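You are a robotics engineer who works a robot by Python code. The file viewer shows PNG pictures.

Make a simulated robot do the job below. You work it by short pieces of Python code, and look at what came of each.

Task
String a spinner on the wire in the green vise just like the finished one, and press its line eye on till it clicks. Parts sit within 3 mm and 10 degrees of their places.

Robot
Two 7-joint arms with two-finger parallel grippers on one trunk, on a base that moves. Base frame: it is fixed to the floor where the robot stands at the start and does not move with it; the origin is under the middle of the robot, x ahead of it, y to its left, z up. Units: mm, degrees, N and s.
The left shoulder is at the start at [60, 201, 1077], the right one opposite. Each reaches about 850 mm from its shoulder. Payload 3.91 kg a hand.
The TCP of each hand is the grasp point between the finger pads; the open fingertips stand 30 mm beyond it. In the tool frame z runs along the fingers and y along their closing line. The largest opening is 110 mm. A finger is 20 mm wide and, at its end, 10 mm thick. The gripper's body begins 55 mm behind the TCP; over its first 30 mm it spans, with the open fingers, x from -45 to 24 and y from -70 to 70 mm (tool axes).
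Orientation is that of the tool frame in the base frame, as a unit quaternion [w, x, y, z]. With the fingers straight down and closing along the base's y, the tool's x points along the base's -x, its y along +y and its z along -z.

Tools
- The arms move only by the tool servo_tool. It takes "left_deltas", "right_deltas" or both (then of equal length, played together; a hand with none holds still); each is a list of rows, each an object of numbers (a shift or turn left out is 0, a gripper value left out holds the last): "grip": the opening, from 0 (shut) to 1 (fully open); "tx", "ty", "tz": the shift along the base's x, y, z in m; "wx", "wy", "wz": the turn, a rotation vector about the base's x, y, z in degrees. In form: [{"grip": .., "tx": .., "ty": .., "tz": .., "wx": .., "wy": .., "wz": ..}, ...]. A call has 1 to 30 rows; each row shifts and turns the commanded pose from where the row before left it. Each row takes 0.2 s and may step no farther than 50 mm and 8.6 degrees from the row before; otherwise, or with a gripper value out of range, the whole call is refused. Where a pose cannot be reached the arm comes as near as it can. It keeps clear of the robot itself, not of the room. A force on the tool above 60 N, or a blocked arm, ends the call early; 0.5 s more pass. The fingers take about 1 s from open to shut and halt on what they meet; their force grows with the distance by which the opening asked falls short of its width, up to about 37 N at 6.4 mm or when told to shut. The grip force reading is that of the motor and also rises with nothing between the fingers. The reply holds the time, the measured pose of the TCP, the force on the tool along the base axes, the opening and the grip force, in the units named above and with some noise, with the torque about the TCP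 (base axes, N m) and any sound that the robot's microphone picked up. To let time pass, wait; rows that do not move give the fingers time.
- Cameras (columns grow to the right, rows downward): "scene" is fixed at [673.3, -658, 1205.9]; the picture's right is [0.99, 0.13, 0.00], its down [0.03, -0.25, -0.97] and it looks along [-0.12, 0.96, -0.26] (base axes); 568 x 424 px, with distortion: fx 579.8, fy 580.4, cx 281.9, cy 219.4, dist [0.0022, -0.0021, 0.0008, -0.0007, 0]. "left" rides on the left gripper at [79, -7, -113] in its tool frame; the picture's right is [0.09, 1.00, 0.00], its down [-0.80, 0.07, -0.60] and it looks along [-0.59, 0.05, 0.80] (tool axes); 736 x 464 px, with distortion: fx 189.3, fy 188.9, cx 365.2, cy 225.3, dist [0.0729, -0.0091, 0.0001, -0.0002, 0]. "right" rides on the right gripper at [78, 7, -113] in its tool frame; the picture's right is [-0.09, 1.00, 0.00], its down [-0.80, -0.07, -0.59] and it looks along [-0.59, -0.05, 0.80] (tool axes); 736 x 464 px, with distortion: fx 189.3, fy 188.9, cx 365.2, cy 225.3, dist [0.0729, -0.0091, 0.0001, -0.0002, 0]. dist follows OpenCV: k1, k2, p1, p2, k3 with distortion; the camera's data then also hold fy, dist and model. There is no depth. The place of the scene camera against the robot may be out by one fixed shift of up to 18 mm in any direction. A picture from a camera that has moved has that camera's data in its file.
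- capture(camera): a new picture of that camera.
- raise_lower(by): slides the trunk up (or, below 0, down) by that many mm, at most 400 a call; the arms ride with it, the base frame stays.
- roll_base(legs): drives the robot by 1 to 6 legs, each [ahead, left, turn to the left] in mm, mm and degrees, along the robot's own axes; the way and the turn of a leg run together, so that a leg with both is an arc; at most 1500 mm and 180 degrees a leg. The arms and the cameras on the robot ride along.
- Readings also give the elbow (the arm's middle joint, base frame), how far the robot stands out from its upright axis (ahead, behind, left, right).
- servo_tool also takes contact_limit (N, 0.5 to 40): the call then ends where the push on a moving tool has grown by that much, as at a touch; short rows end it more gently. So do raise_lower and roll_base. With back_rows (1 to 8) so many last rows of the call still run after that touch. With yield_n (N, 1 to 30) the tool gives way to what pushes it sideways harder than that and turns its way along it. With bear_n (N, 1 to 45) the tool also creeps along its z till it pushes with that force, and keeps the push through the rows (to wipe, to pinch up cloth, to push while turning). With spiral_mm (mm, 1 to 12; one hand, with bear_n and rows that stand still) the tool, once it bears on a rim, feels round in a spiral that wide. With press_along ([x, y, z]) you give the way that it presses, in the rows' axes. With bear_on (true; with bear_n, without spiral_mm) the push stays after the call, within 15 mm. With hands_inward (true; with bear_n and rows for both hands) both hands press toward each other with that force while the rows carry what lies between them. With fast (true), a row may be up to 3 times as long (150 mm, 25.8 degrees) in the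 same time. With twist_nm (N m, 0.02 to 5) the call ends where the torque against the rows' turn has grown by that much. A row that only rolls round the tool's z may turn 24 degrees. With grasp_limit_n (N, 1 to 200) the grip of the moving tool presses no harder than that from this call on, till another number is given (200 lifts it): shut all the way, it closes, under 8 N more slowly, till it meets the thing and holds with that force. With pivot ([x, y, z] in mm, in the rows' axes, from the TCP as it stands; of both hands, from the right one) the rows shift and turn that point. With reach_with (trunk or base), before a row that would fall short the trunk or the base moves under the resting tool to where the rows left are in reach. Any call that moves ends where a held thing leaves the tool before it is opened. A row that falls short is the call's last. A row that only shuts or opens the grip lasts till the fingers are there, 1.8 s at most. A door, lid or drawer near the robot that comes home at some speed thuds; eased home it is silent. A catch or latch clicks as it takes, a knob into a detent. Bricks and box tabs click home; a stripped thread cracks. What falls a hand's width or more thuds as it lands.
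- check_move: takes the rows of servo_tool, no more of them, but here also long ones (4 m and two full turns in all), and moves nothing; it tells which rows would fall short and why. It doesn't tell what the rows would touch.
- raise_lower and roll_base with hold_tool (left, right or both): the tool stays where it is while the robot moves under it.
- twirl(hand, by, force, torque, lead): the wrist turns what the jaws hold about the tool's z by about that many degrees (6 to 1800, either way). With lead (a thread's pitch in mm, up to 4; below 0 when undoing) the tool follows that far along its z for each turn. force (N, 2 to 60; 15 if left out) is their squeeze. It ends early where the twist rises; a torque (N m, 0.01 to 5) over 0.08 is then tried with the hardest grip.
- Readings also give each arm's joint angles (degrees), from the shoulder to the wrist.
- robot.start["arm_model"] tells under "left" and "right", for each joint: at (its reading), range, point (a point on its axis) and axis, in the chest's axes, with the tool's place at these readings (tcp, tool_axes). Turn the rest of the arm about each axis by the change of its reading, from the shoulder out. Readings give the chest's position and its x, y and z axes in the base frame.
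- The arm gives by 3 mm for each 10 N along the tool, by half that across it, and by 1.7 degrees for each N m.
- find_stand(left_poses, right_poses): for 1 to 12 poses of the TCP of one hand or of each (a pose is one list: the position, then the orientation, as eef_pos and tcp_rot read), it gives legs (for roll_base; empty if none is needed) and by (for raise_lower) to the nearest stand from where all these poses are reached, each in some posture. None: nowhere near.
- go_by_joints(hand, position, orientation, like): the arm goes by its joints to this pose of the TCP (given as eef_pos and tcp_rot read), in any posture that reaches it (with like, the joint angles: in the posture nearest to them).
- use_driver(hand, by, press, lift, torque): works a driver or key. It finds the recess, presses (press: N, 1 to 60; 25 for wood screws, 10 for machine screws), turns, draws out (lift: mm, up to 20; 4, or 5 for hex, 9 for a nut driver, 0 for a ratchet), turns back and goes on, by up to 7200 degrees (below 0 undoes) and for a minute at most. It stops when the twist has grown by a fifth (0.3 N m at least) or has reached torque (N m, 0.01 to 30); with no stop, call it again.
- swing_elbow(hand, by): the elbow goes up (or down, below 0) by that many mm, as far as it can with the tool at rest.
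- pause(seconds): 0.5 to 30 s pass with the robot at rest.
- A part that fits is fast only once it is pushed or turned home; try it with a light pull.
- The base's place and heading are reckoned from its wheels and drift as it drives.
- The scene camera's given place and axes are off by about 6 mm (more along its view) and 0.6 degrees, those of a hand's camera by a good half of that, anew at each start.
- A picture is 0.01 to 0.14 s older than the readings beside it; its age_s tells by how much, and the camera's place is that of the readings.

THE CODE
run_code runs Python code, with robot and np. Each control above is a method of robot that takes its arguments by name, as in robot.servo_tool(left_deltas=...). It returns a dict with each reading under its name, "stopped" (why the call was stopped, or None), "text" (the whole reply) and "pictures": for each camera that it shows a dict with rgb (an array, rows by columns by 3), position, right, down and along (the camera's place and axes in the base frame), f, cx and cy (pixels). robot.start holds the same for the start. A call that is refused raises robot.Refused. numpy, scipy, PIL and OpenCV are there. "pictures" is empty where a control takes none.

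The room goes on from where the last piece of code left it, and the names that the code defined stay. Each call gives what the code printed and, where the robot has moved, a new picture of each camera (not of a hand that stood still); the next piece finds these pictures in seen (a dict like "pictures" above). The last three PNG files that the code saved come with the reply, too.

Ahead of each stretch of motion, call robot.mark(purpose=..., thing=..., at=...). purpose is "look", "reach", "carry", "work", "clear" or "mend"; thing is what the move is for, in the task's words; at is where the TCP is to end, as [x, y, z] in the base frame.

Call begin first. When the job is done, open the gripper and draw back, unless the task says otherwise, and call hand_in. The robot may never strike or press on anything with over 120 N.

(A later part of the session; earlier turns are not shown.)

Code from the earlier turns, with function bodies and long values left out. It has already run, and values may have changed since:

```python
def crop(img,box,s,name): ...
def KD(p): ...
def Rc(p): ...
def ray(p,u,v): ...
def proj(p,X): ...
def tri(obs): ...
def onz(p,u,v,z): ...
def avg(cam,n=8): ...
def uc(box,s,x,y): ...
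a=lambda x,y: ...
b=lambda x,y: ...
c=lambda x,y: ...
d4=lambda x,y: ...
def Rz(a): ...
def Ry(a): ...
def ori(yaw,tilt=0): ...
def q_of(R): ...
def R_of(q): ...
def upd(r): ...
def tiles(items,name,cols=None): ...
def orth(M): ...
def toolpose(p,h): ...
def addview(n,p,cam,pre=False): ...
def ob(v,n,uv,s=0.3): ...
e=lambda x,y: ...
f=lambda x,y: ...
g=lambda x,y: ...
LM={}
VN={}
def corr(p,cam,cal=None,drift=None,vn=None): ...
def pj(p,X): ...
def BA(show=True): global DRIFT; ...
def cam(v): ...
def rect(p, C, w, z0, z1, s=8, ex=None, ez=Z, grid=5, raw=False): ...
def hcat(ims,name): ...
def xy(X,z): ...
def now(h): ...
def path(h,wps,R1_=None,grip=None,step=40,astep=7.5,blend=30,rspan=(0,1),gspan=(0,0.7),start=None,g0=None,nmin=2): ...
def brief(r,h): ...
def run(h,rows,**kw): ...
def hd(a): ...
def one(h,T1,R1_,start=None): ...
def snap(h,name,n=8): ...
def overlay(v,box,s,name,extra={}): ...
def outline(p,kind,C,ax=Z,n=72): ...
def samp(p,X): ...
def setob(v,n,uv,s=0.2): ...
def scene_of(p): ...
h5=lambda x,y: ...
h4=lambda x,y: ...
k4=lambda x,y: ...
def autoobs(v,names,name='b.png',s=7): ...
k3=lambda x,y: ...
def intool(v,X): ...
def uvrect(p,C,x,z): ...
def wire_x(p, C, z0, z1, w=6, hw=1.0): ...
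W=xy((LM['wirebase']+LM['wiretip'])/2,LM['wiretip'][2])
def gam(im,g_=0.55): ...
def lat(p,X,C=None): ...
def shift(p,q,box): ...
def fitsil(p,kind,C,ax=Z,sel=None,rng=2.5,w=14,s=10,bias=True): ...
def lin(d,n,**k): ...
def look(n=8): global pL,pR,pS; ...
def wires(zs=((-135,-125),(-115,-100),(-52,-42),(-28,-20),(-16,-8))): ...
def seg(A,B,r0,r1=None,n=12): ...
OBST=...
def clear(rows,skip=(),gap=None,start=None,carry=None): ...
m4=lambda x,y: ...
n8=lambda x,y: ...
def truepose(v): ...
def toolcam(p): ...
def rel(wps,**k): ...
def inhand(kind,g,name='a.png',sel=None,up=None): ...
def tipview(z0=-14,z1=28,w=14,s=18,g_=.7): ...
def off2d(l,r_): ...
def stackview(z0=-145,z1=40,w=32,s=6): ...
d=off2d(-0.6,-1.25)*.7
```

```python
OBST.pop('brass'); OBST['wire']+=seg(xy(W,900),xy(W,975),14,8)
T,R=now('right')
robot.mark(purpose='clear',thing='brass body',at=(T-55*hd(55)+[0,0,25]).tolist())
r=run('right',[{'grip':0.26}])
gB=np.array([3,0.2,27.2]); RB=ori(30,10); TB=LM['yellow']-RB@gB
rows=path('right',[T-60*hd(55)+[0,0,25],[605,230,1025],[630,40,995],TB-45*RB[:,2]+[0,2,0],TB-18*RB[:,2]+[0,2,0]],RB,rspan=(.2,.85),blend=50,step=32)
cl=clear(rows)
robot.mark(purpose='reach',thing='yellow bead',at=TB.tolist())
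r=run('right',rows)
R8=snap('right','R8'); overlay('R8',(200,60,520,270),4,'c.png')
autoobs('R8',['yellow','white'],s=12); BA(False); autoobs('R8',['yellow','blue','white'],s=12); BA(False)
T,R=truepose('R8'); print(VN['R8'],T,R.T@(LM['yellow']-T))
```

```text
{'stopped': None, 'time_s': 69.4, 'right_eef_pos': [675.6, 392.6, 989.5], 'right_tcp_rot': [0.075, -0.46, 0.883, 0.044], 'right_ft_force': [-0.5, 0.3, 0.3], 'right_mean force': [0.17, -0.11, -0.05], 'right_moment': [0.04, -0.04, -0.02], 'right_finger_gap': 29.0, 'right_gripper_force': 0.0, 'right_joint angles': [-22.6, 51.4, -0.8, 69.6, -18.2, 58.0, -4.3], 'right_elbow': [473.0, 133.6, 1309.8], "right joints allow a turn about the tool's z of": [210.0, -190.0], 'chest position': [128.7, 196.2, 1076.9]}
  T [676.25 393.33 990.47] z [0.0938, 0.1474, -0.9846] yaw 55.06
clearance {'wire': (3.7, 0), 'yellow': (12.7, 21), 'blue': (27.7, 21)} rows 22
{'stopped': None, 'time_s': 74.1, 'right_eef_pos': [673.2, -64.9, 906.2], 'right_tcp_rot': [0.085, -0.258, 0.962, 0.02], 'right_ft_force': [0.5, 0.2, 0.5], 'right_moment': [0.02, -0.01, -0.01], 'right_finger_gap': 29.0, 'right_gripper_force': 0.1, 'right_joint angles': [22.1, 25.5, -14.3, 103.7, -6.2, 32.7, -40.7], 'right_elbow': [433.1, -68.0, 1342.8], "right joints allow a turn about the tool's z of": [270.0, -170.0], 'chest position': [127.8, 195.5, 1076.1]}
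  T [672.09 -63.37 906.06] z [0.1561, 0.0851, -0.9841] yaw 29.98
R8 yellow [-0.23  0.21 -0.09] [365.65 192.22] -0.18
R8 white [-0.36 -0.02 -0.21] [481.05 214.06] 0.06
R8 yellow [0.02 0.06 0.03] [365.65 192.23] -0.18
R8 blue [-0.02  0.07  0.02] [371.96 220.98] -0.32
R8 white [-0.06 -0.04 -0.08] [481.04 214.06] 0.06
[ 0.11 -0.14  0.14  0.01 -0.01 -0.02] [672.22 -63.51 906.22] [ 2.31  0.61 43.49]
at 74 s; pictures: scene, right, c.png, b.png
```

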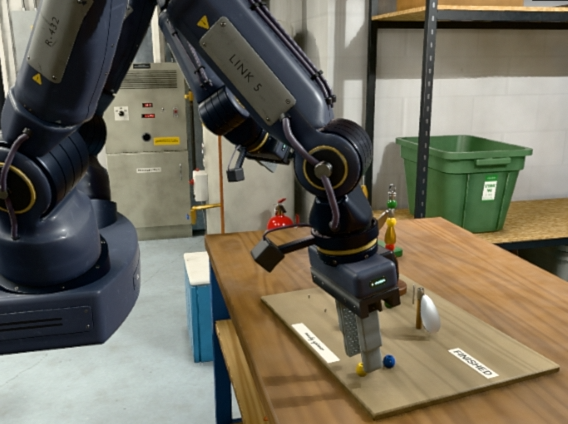

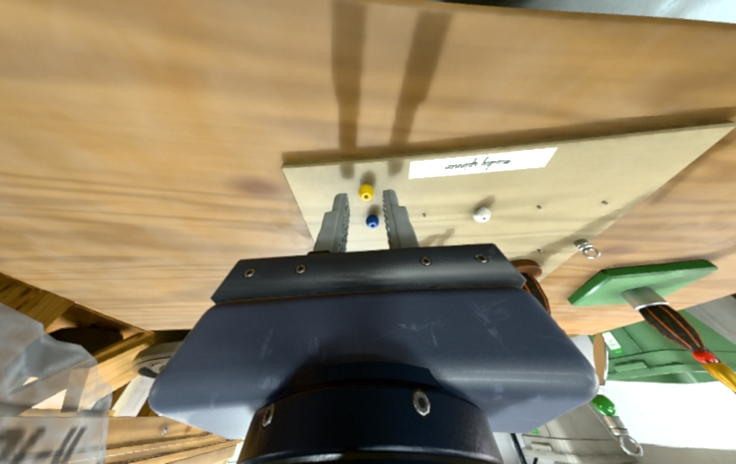

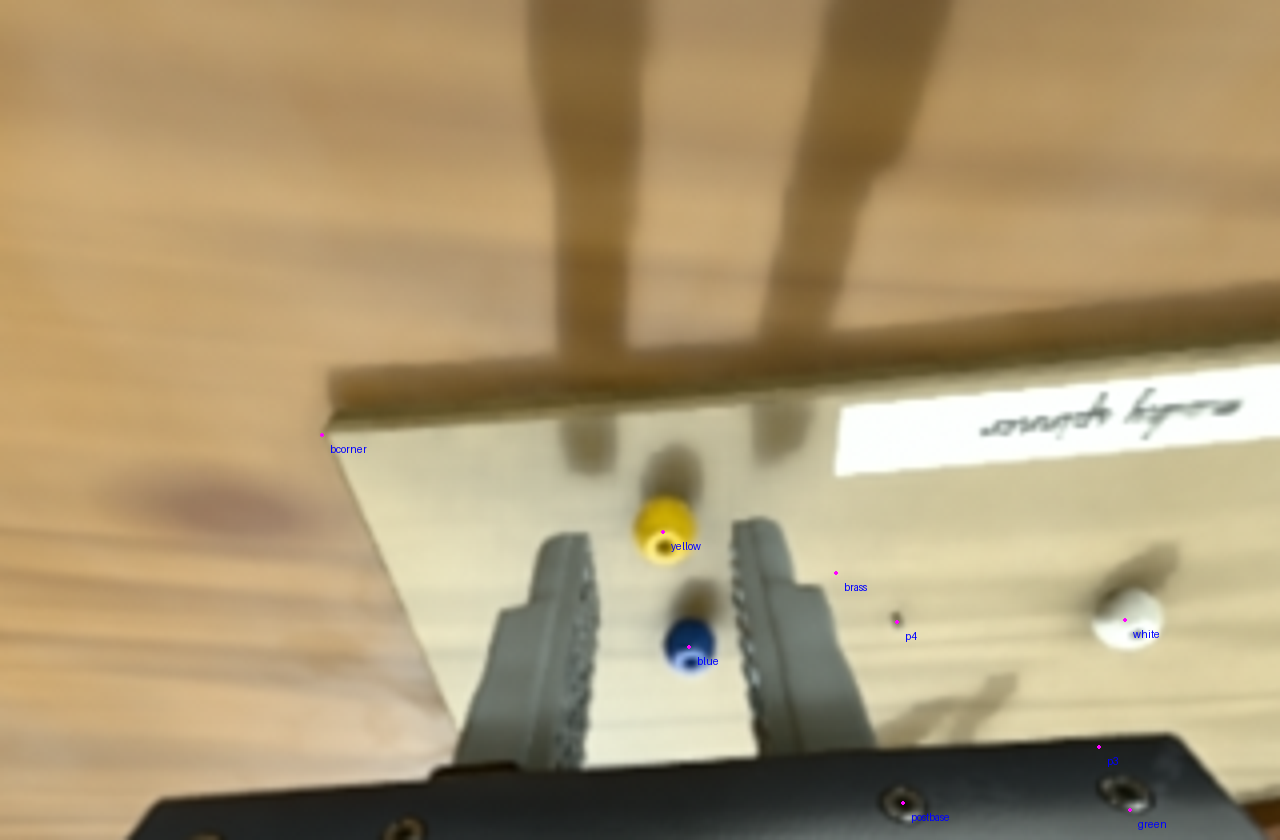

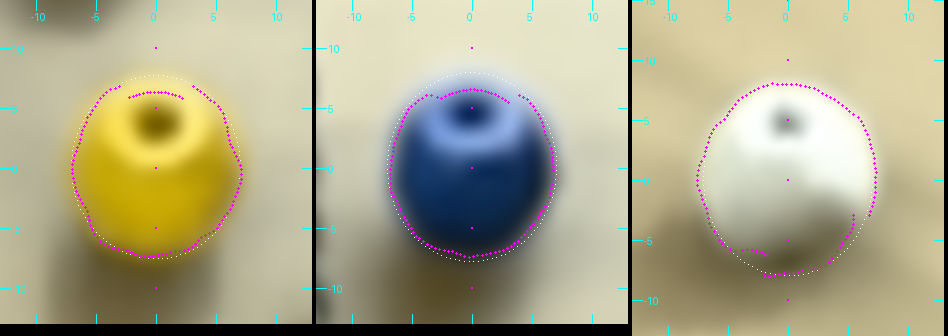

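```python
d=LM['yellow']+[0,0,0.3]-R@gB-T; print(d)
r=run('right',rel([d],step=5),contact_limit=3)
gg=inhand('bead',gB,'b.png')
if not r['stopped'] and abs(gg[1]-.2)<1.0:
    r=run('right',[{'grip':0.0}],grasp_limit_n=13); gg=inhand('bead',gB,sel=lambda q:np.abs(q[:,0])<6)
```

```text
[  2.93   2.08 -15.61]
{'stopped': "stopped in row 5 (right hand): the force on the tool changed by as much as was asked; the commanded pose now lies on the row's line, as far along as the tool got", 'time_s': 75.9, 'right_eef_pos': [675.4, -61.2, 890.7], 'right_tcp_rot': [0.086, -0.258, 0.962, 0.02], 'right_ft_force': [0.2, 0.0, -0.5], 'right_moment': [0.0, 0.0, -0.02], 'right_finger_gap': 29.0, 'right_gripper_force': 0.1, 'right_joint angles': [22.8, 27.9, -14.0, 103.3, -5.8, 30.6, -40.9], 'right_elbow': [448.1, -70.7, 1337.3], "right joints allow a turn about the tool's z of": [270.0, -170.0], 'chest position': [127.9, 195.5, 1076.1], 'stopped in row 5 (right hand)': "the force on the tool changed by as much as was asked; the commanded pose now lies on the row's line, as far along as the tool got"}
  T [675.62 -61.27 890.44] z [0.1565, 0.0837, -0.9841] yaw 30.00
in tool [ 4.35  0.25 26.96] [365.15 198.96] -0.04
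at 76 s; pictures: scene, right, b.png
```

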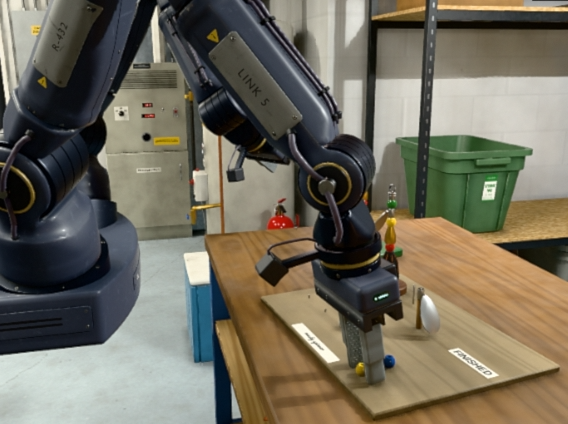

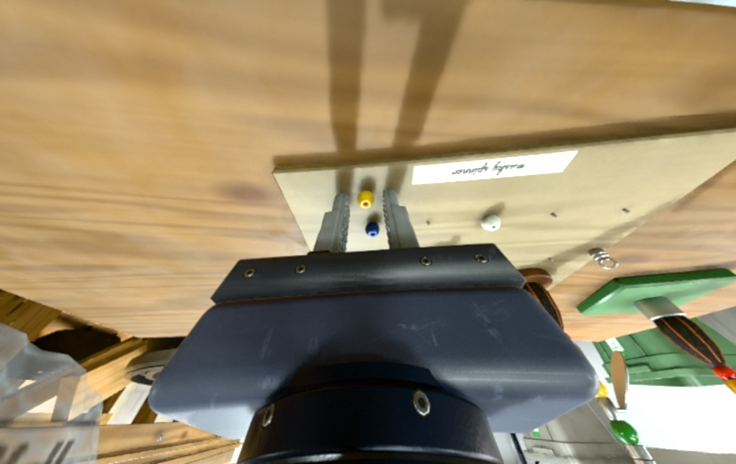

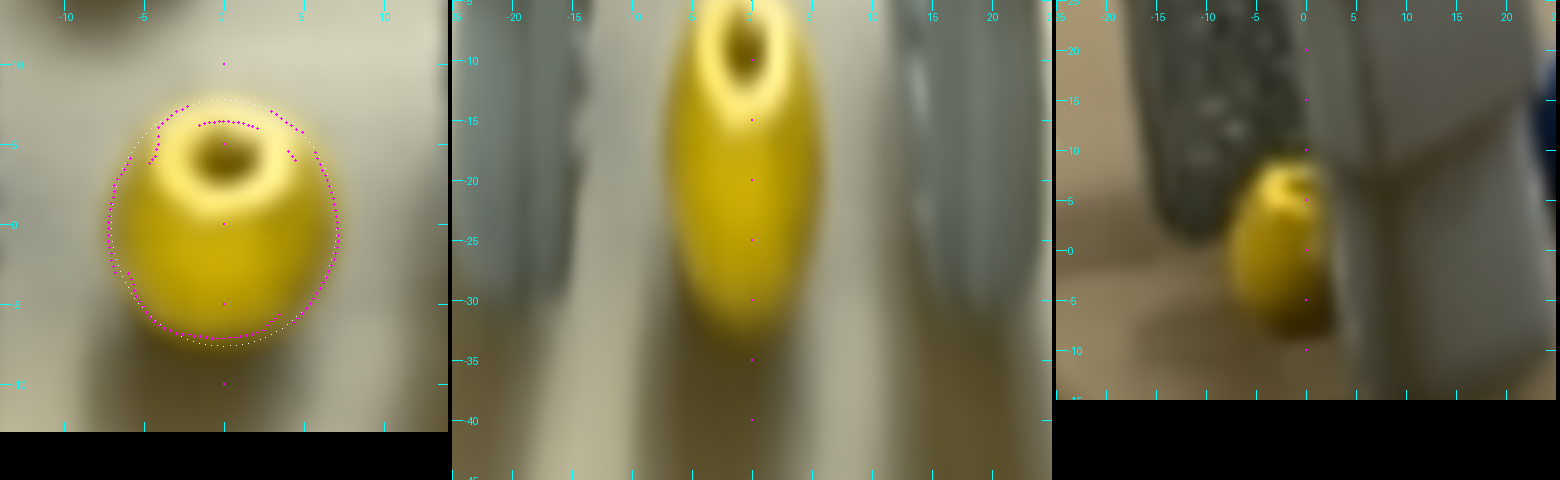

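```python
T0=now('right')[0]
r=run('right',[{'grip':0.0}],grasp_limit_n=13); gg=inhand('bead',gB,'b.png',sel=lambda q:np.abs(q[:,0])<6)
T,R=now('right'); T=(T+T0+np.array(r['right_eef_pos']))/3; RW=ori(55,10.1)
if 13<r['right_finger_gap']<15.5:
    TRED=np.array([676.6,392.7,1061.5]); TW=TRED+[0,0,8]+0.6*hd(55)
    rows=path('right',[T+[0,0,35],T+[-25,45,130],[625,270,1085],xy(TW,1084)+[-6,-14,0],TW],RW,rspan=(.2,.9),blend=45,step=32,start=(T,R))
    robot.mark(purpose='carry',thing='yellow bead',at=(TRED-[0,0,46]).tolist())
    r=run('right',rows); look(); wires(((-42,-32),(-28,-20),(-16,-8))); tipview(-16,26,12,20)
```

```text
{'stopped': None, 'time_s': 77.8, 'right_eef_pos': [674.7, -61.2, 889.3], 'right_tcp_rot': [0.086, -0.258, 0.962, 0.021], 'right_ft_force': [-0.1, -0.3, 0.4], 'right_mean force': [0.09, 0.21, 0.11], 'right_moment': [0.03, 0.01, 0.03], 'right_finger_gap': 14.0, 'right_gripper_force': 10.9, 'right_joint angles': [22.9, 27.8, -13.8, 103.4, -5.6, 30.6, -41.0], 'right_elbow': [444.2, -69.1, 1338.7], "right joints allow a turn about the tool's z of": [270.0, -170.0], 'chest position': [127.9, 195.5, 1076.1]}
  T [674.23 -60.36 891.04] z [0.1562, 0.0867, -0.9839] yaw 29.93
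in tool [ 4.2   0.42 26.98] [365.37 199.09] -0.6
{'stopped': None, 'time_s': 83.0, 'right_eef_pos': [677.8, 392.6, 1070.3], 'right_tcp_rot': [0.076, -0.459, 0.884, 0.04], 'right_ft_force': [0.7, 0.7, 1.2], 'right_moment': [-0.02, 0.01, 0.0], 'right_finger_gap': 14.2, 'right_gripper_force': 10.9, 'right_joint angles': [-23.7, 47.6, 2.5, 61.4, -19.3, 70.7, -4.0], 'right_elbow': [458.8, 124.9, 1323.5], "right joints allow a turn about the tool's z of": [210.0, -180.0], 'chest position': [128.0, 197.7, 1076.7]}
  T [ 675.42  394.11 1071.43] z [0.0973, 0.1429, -0.9849] yaw 54.76
L [(-42, 0.7, 2.5, 21.9), (-28, -0.7, 2.5, 30.0), (-16, -1.05, 1.6, 11.0)]
R [(-42, -3.05, 2.2, 4.7), (-28, -3.05, 2.0, 7.5), (-16, -2.95, 2.0, 8.0)]
at 83 s; pictures: scene, right, b.png, a.png
```

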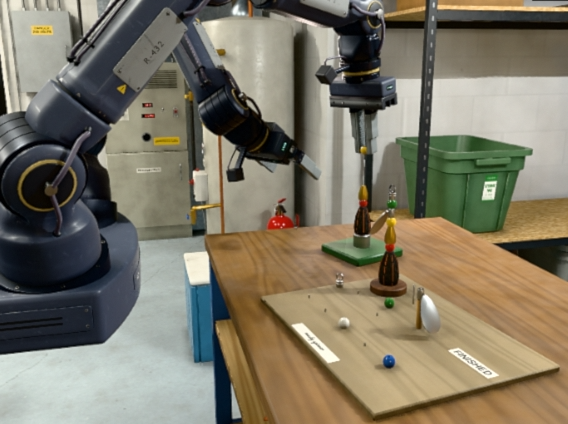

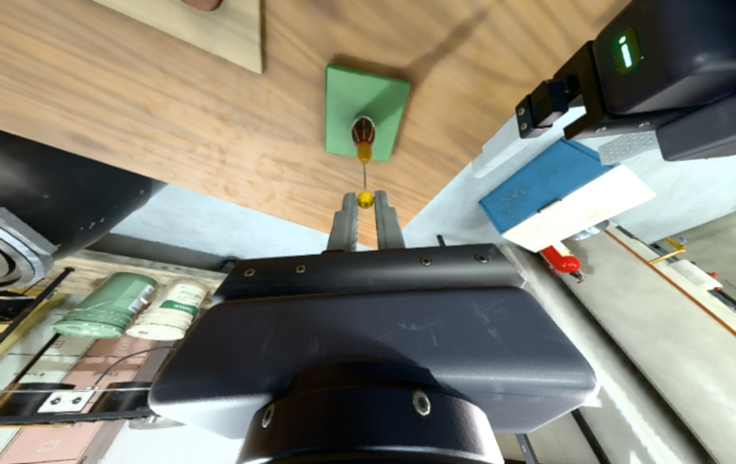

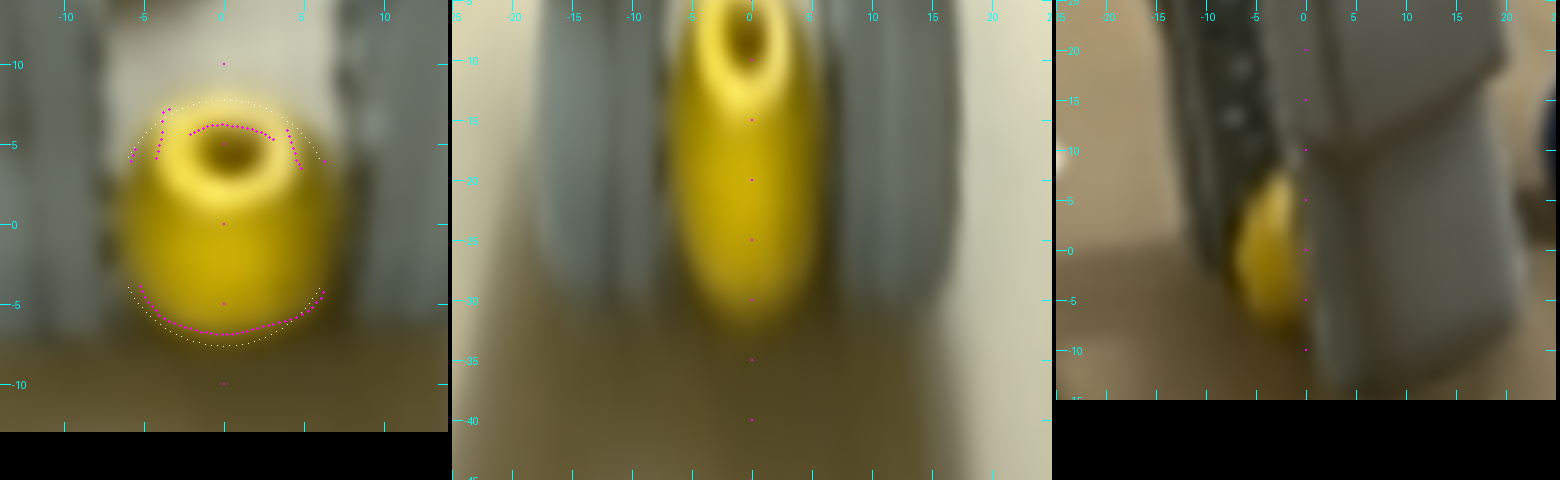

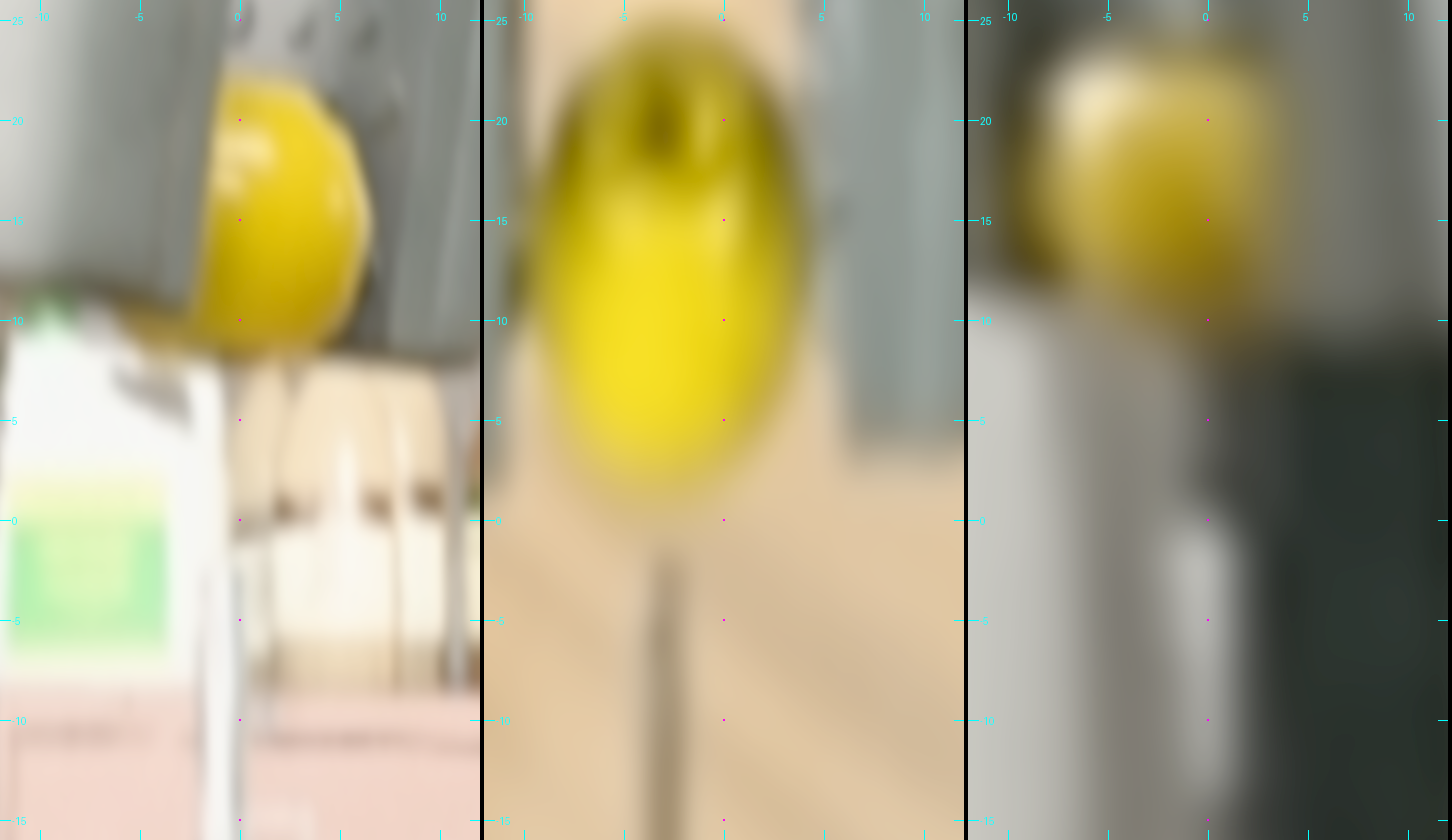

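```python
OBST.pop('yellow')
d=off2d(-0.3,-0.2); print(d)
r=run('right',lin([d[0],d[1],-8],3),contact_limit=4); look(); wires(((-28,-20),(-18,-13))); tipview(-20,18,12,20)
```

```text
[-0.01  0.3 ]
{'stopped': None, 'time_s': 84.1, 'right_eef_pos': [676.6, 393.0, 1062.5], 'right_tcp_rot': [0.075, -0.459, 0.885, 0.04], 'right_ft_force': [0.0, 0.1, 0.3], 'right_moment': [-0.04, 0.0, 0.03], 'right_finger_gap': 14.2, 'right_gripper_force': 10.7, 'right_joint angles': [-23.5, 47.9, 2.4, 62.5, -19.4, 69.3, -3.7], 'right_elbow': [463.3, 127.6, 1323.0], "right joints allow a turn about the tool's z of": [210.0, -180.0], 'chest position': [128.0, 197.7, 1076.7]}
  T [ 675.74  394.52 1062.13] z [0.0953, 0.1432, -0.9851] yaw 54.75
L [(-28, -0.8, 2.5, 29.2), (-18, -1.25, 1.6, 11.3)]
R [(-28, -1.6, 2.5, 7.1), (-18, -1.5, 2.5, 6.7)]
at 84 s; pictures: scene, right, a.png
```

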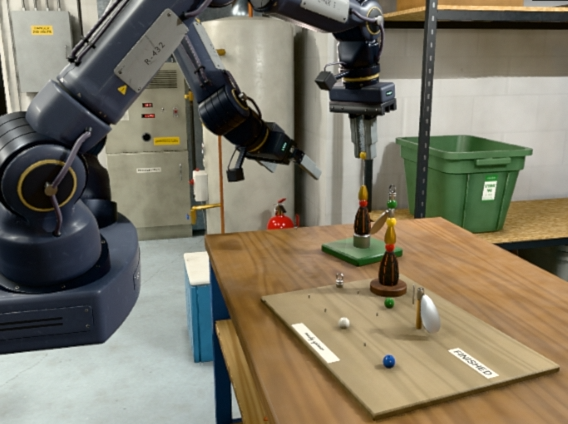

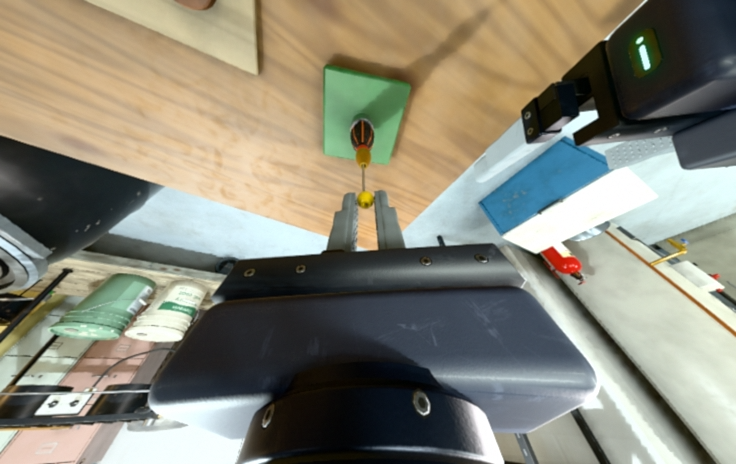

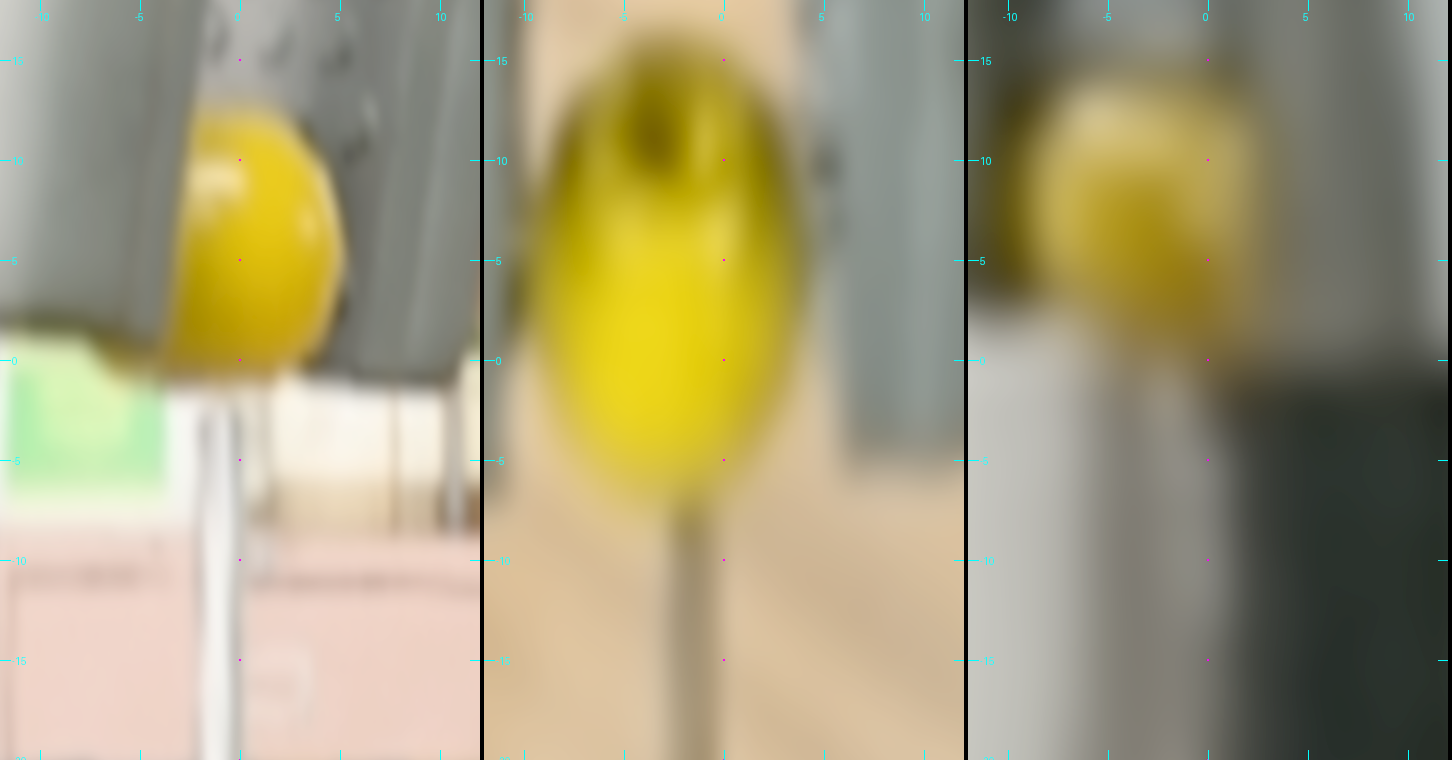

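```python
d=off2d(0.85,1.3)*.75; print(d)
r=run('right',lin([d[0],d[1],0],2),contact_limit=3); look(); wires(((-28,-20),(-18,-13))); tipview(-20,18,12,20)
```

```text
[ 0.77 -0.59]
{'stopped': None, 'time_s': 84.7, 'right_eef_pos': [678.2, 393.4, 1063.7], 'right_tcp_rot': [0.076, -0.459, 0.884, 0.04], 'right_ft_force': [-1.0, -0.2, -0.7], 'right_moment': [0.03, 0.0, -0.01], 'right_finger_gap': 14.2, 'right_gripper_force': 11.1, 'right_joint angles': [-23.4, 47.9, 2.4, 62.3, -19.4, 69.4, -3.9], 'right_elbow': [462.5, 126.2, 1322.6], "right joints allow a turn about the tool's z of": [210.0, -180.0], 'chest position': [128.0, 197.7, 1076.7]}
  T [ 677.84  393.85 1062.02] z [0.0964, 0.1435, -0.9849] yaw 54.85
L [(-28, -0.7, 2.5, 29.6), (-18, -1.05, 1.6, 11.6)]
R [(-28, -0.35, 2.4, 6.2), (-18, -0.55, 2.0, 7.1)]
at 85 s; pictures: scene, a.png
```

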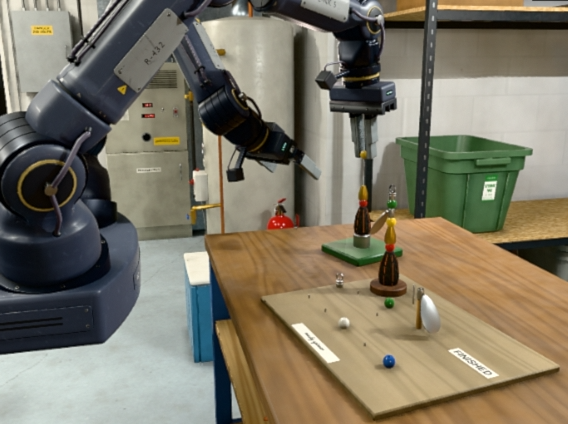

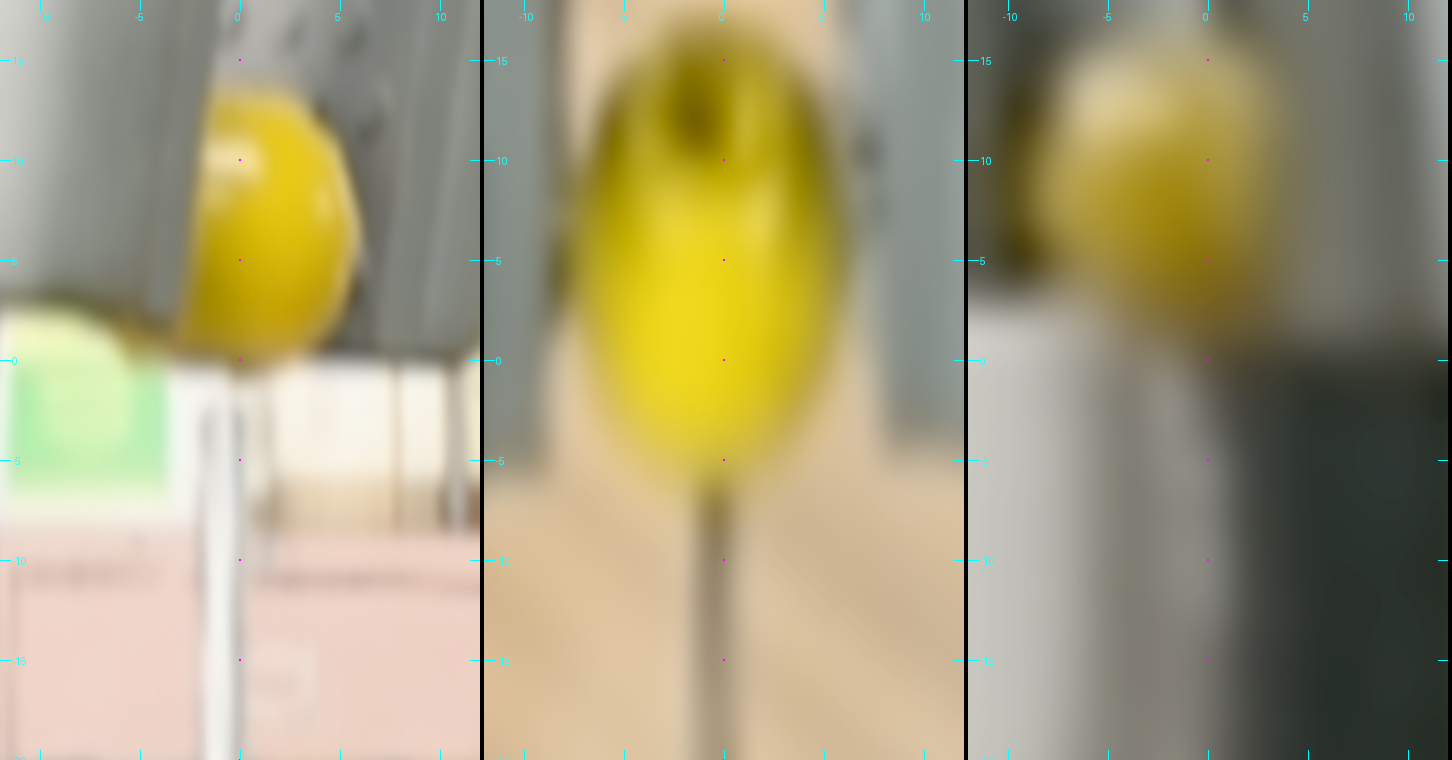

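```python
r=run('right',lin([0.15,-0.1,-1],1)+lin([0,0,-5],5)+lin([0,0,-12],4)+lin([0,0,-29],7),contact_limit=6); look(); stackview()
# study the blade's heading from the pictures taken so far
CT=LM['clevtop']
hcat([rect(cam(v),CT,36,-50,10,6) for v in('R2','R3','R6')],'b.png')
hcat([rect(cam(v),CT,14,-22,8,14) for v in('R2','R3','R4','R6')],'c.png')
for v in('R2','R3','R4','R6','S'): dd=CT-cam(v)['position']; print(v,np.degrees(np.arctan2(dd[1],dd[0])),np.degrees(np.arctan2(dd[2],np.hypot(*dd[:2]))))
```

```text
{'stopped': None, 'time_s': 88.6, 'right_eef_pos': [677.3, 394.0, 1016.7], 'right_tcp_rot': [0.075, -0.459, 0.885, 0.04], 'right_ft_force': [-0.7, -0.4, 0.1], 'right_moment': [0.01, -0.03, 0.02], 'right_finger_gap': 14.2, 'right_gripper_force': 10.7, 'right_joint angles': [-22.2, 50.1, 1.8, 66.9, -20.0, 62.5, -3.1], 'right_elbow': [473.0, 125.1, 1314.1], "right joints allow a turn about the tool's z of": [210.0, -180.0], 'chest position': [128.0, 197.7, 1076.7]}
  T [ 676.94  394.16 1015.98] z [0.0973, 0.1435, -0.9849] yaw 54.74
R2 40.57057303442636 -18.368818088332723
R3 59.59983927158762 -8.278724241137827
R4 62.03902616122756 -4.122104419485712
R6 -10.468473149941339 -28.032792156930395
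S 82.99728435779895 -21.13006555262781
at 89 s; pictures: scene, right, a.png, b.png, c.png
```

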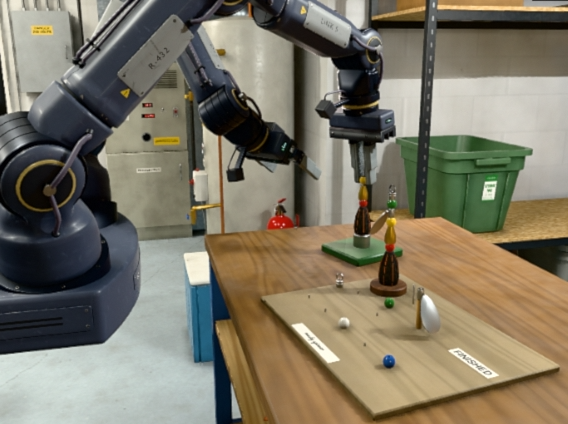

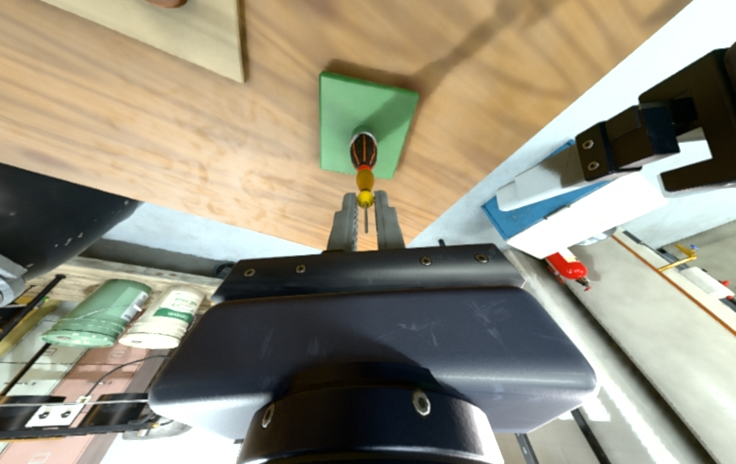

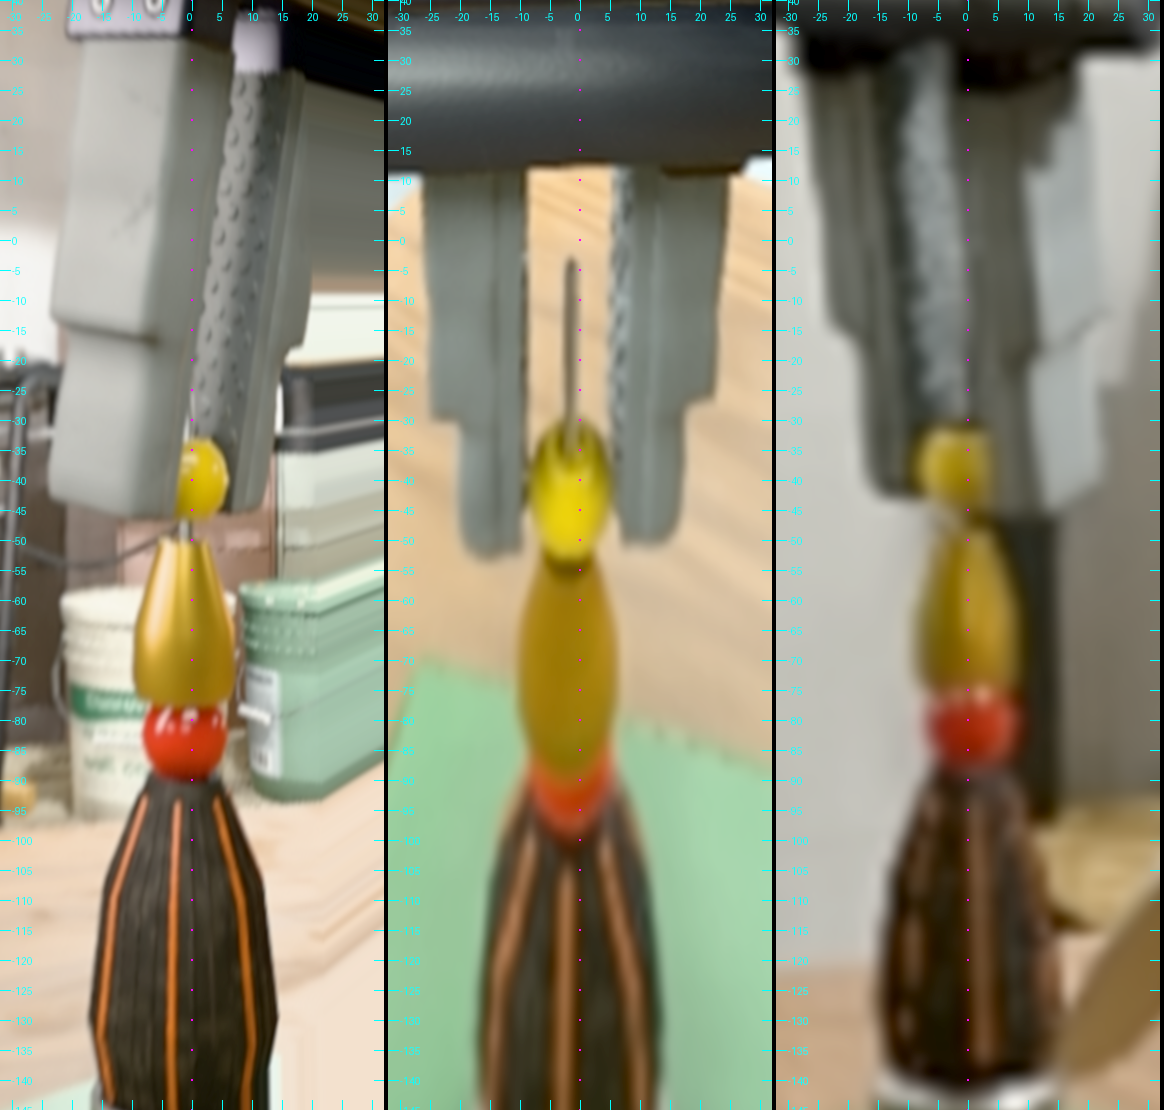

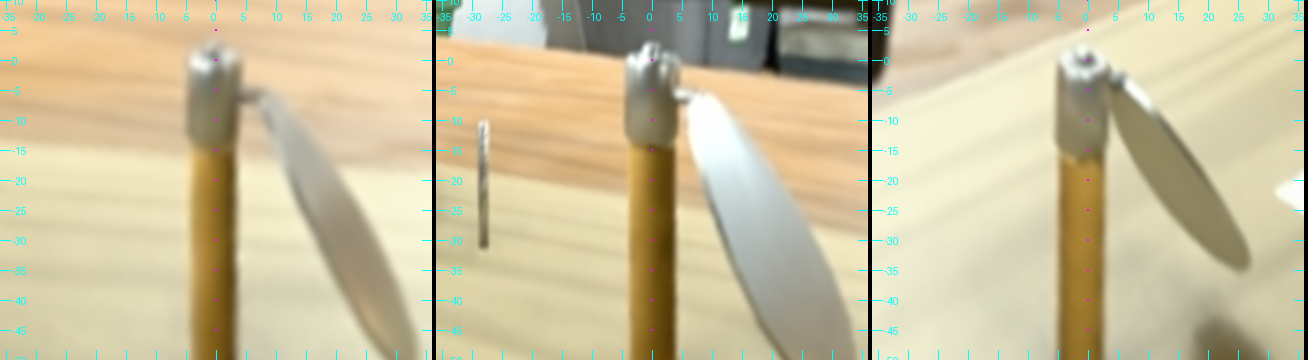

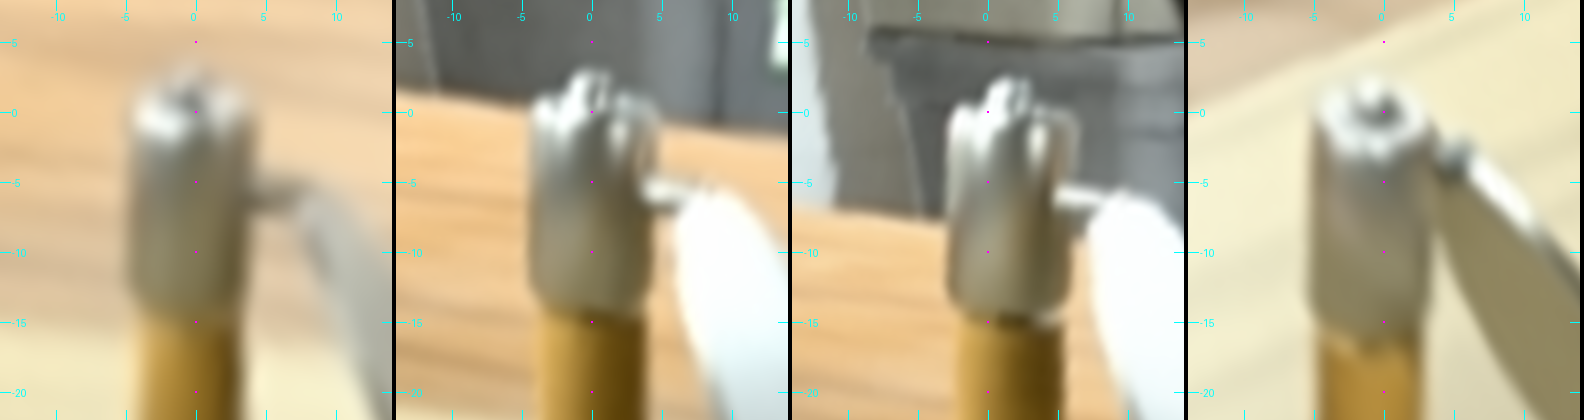

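```python
T,R=now('right')
robot.mark(purpose='clear',thing='yellow bead',at=(T+[0,0,70]).tolist())
r=run('right',[{'grip':0.23}])
RC=ori(-66,0); gC=np.array([-3.5,0.2,19.0]); TC=CT-RC@gC   # gC: the top of the barrel in the tool
rows=path('right',[T+[-3,-5,80],[735,120,1092],TC+[0,0,90],TC+[0,0,22]],RC,rspan=(.12,.88),blend=45,step=32,astep=8)
cl=clear(rows); print(robot.check_move(right_deltas=rows)['text'])
if cl.get('finished',(40,))[0]>15:
    robot.mark(purpose='reach',thing='blade on its clevis',at=TC.tolist())
    r=run('right',rows)
    R9=snap('right','R9'); overlay('R9',(200,60,560,270),4,'a.png'); S9=avg('scene',8); crop(S9['rgb'],(380,230,470,340),8,'c.png')
    hcat([rect(cam('R9'),CT,16,-25,25,14),rect(scene_of(S9),CT,30,-25,25,14)],'b.png')
```

```text
{'stopped': None, 'time_s': 89.4, 'right_eef_pos': [677.2, 393.0, 1015.3], 'right_tcp_rot': [0.075, -0.459, 0.885, 0.04], 'right_ft_force': [0.1, 1.8, 0.0], 'right_mean force': [0.35, -0.21, 0.12], 'right_moment': [-0.01, -0.02, 0.04], 'right_finger_gap': 25.2, 'right_gripper_force': 0.0, 'right_joint angles': [-22.1, 50.0, 1.8, 66.9, -20.0, 62.5, -3.2], 'right_elbow': [473.0, 125.1, 1314.1], "right joints allow a turn about the tool's z of": [210.0, -180.0], 'chest position': [128.0, 197.7, 1076.7]}
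  T [ 677.37  393.04 1017.02] z [0.0969, 0.143, -0.985] yaw 54.77
clearance {'wire': (9.0, 0), 'finished': (34.1, 13), 'post': (11.7, 26)} rows 27
every row is in reach
{'stopped': None, 'time_s': 95.1, 'right_eef_pos': [747.5, 68.5, 953.5], 'right_tcp_rot': [-0.002, 0.543, 0.84, -0.003], 'right_ft_force': [0.6, -0.5, -0.8], 'right_moment': [-0.03, 0.02, -0.03], 'right_finger_gap': 25.2, 'right_gripper_force': 0.1, 'right_joint angles': [-4.7, 40.7, -26.8, 78.7, -2.6, 58.6, 72.1], 'right_elbow': [483.1, 40.7, 1324.2], "right joints allow a turn about the tool's z of": [140.0, -270.0], 'chest position': [128.2, 195.6, 1075.9]}
  T [747.99  69.94 951.79] z [-0.0059, -0.0032, -1.0] yaw -65.71
at 95 s; pictures: scene, right, a.png, c.png, b.png
```

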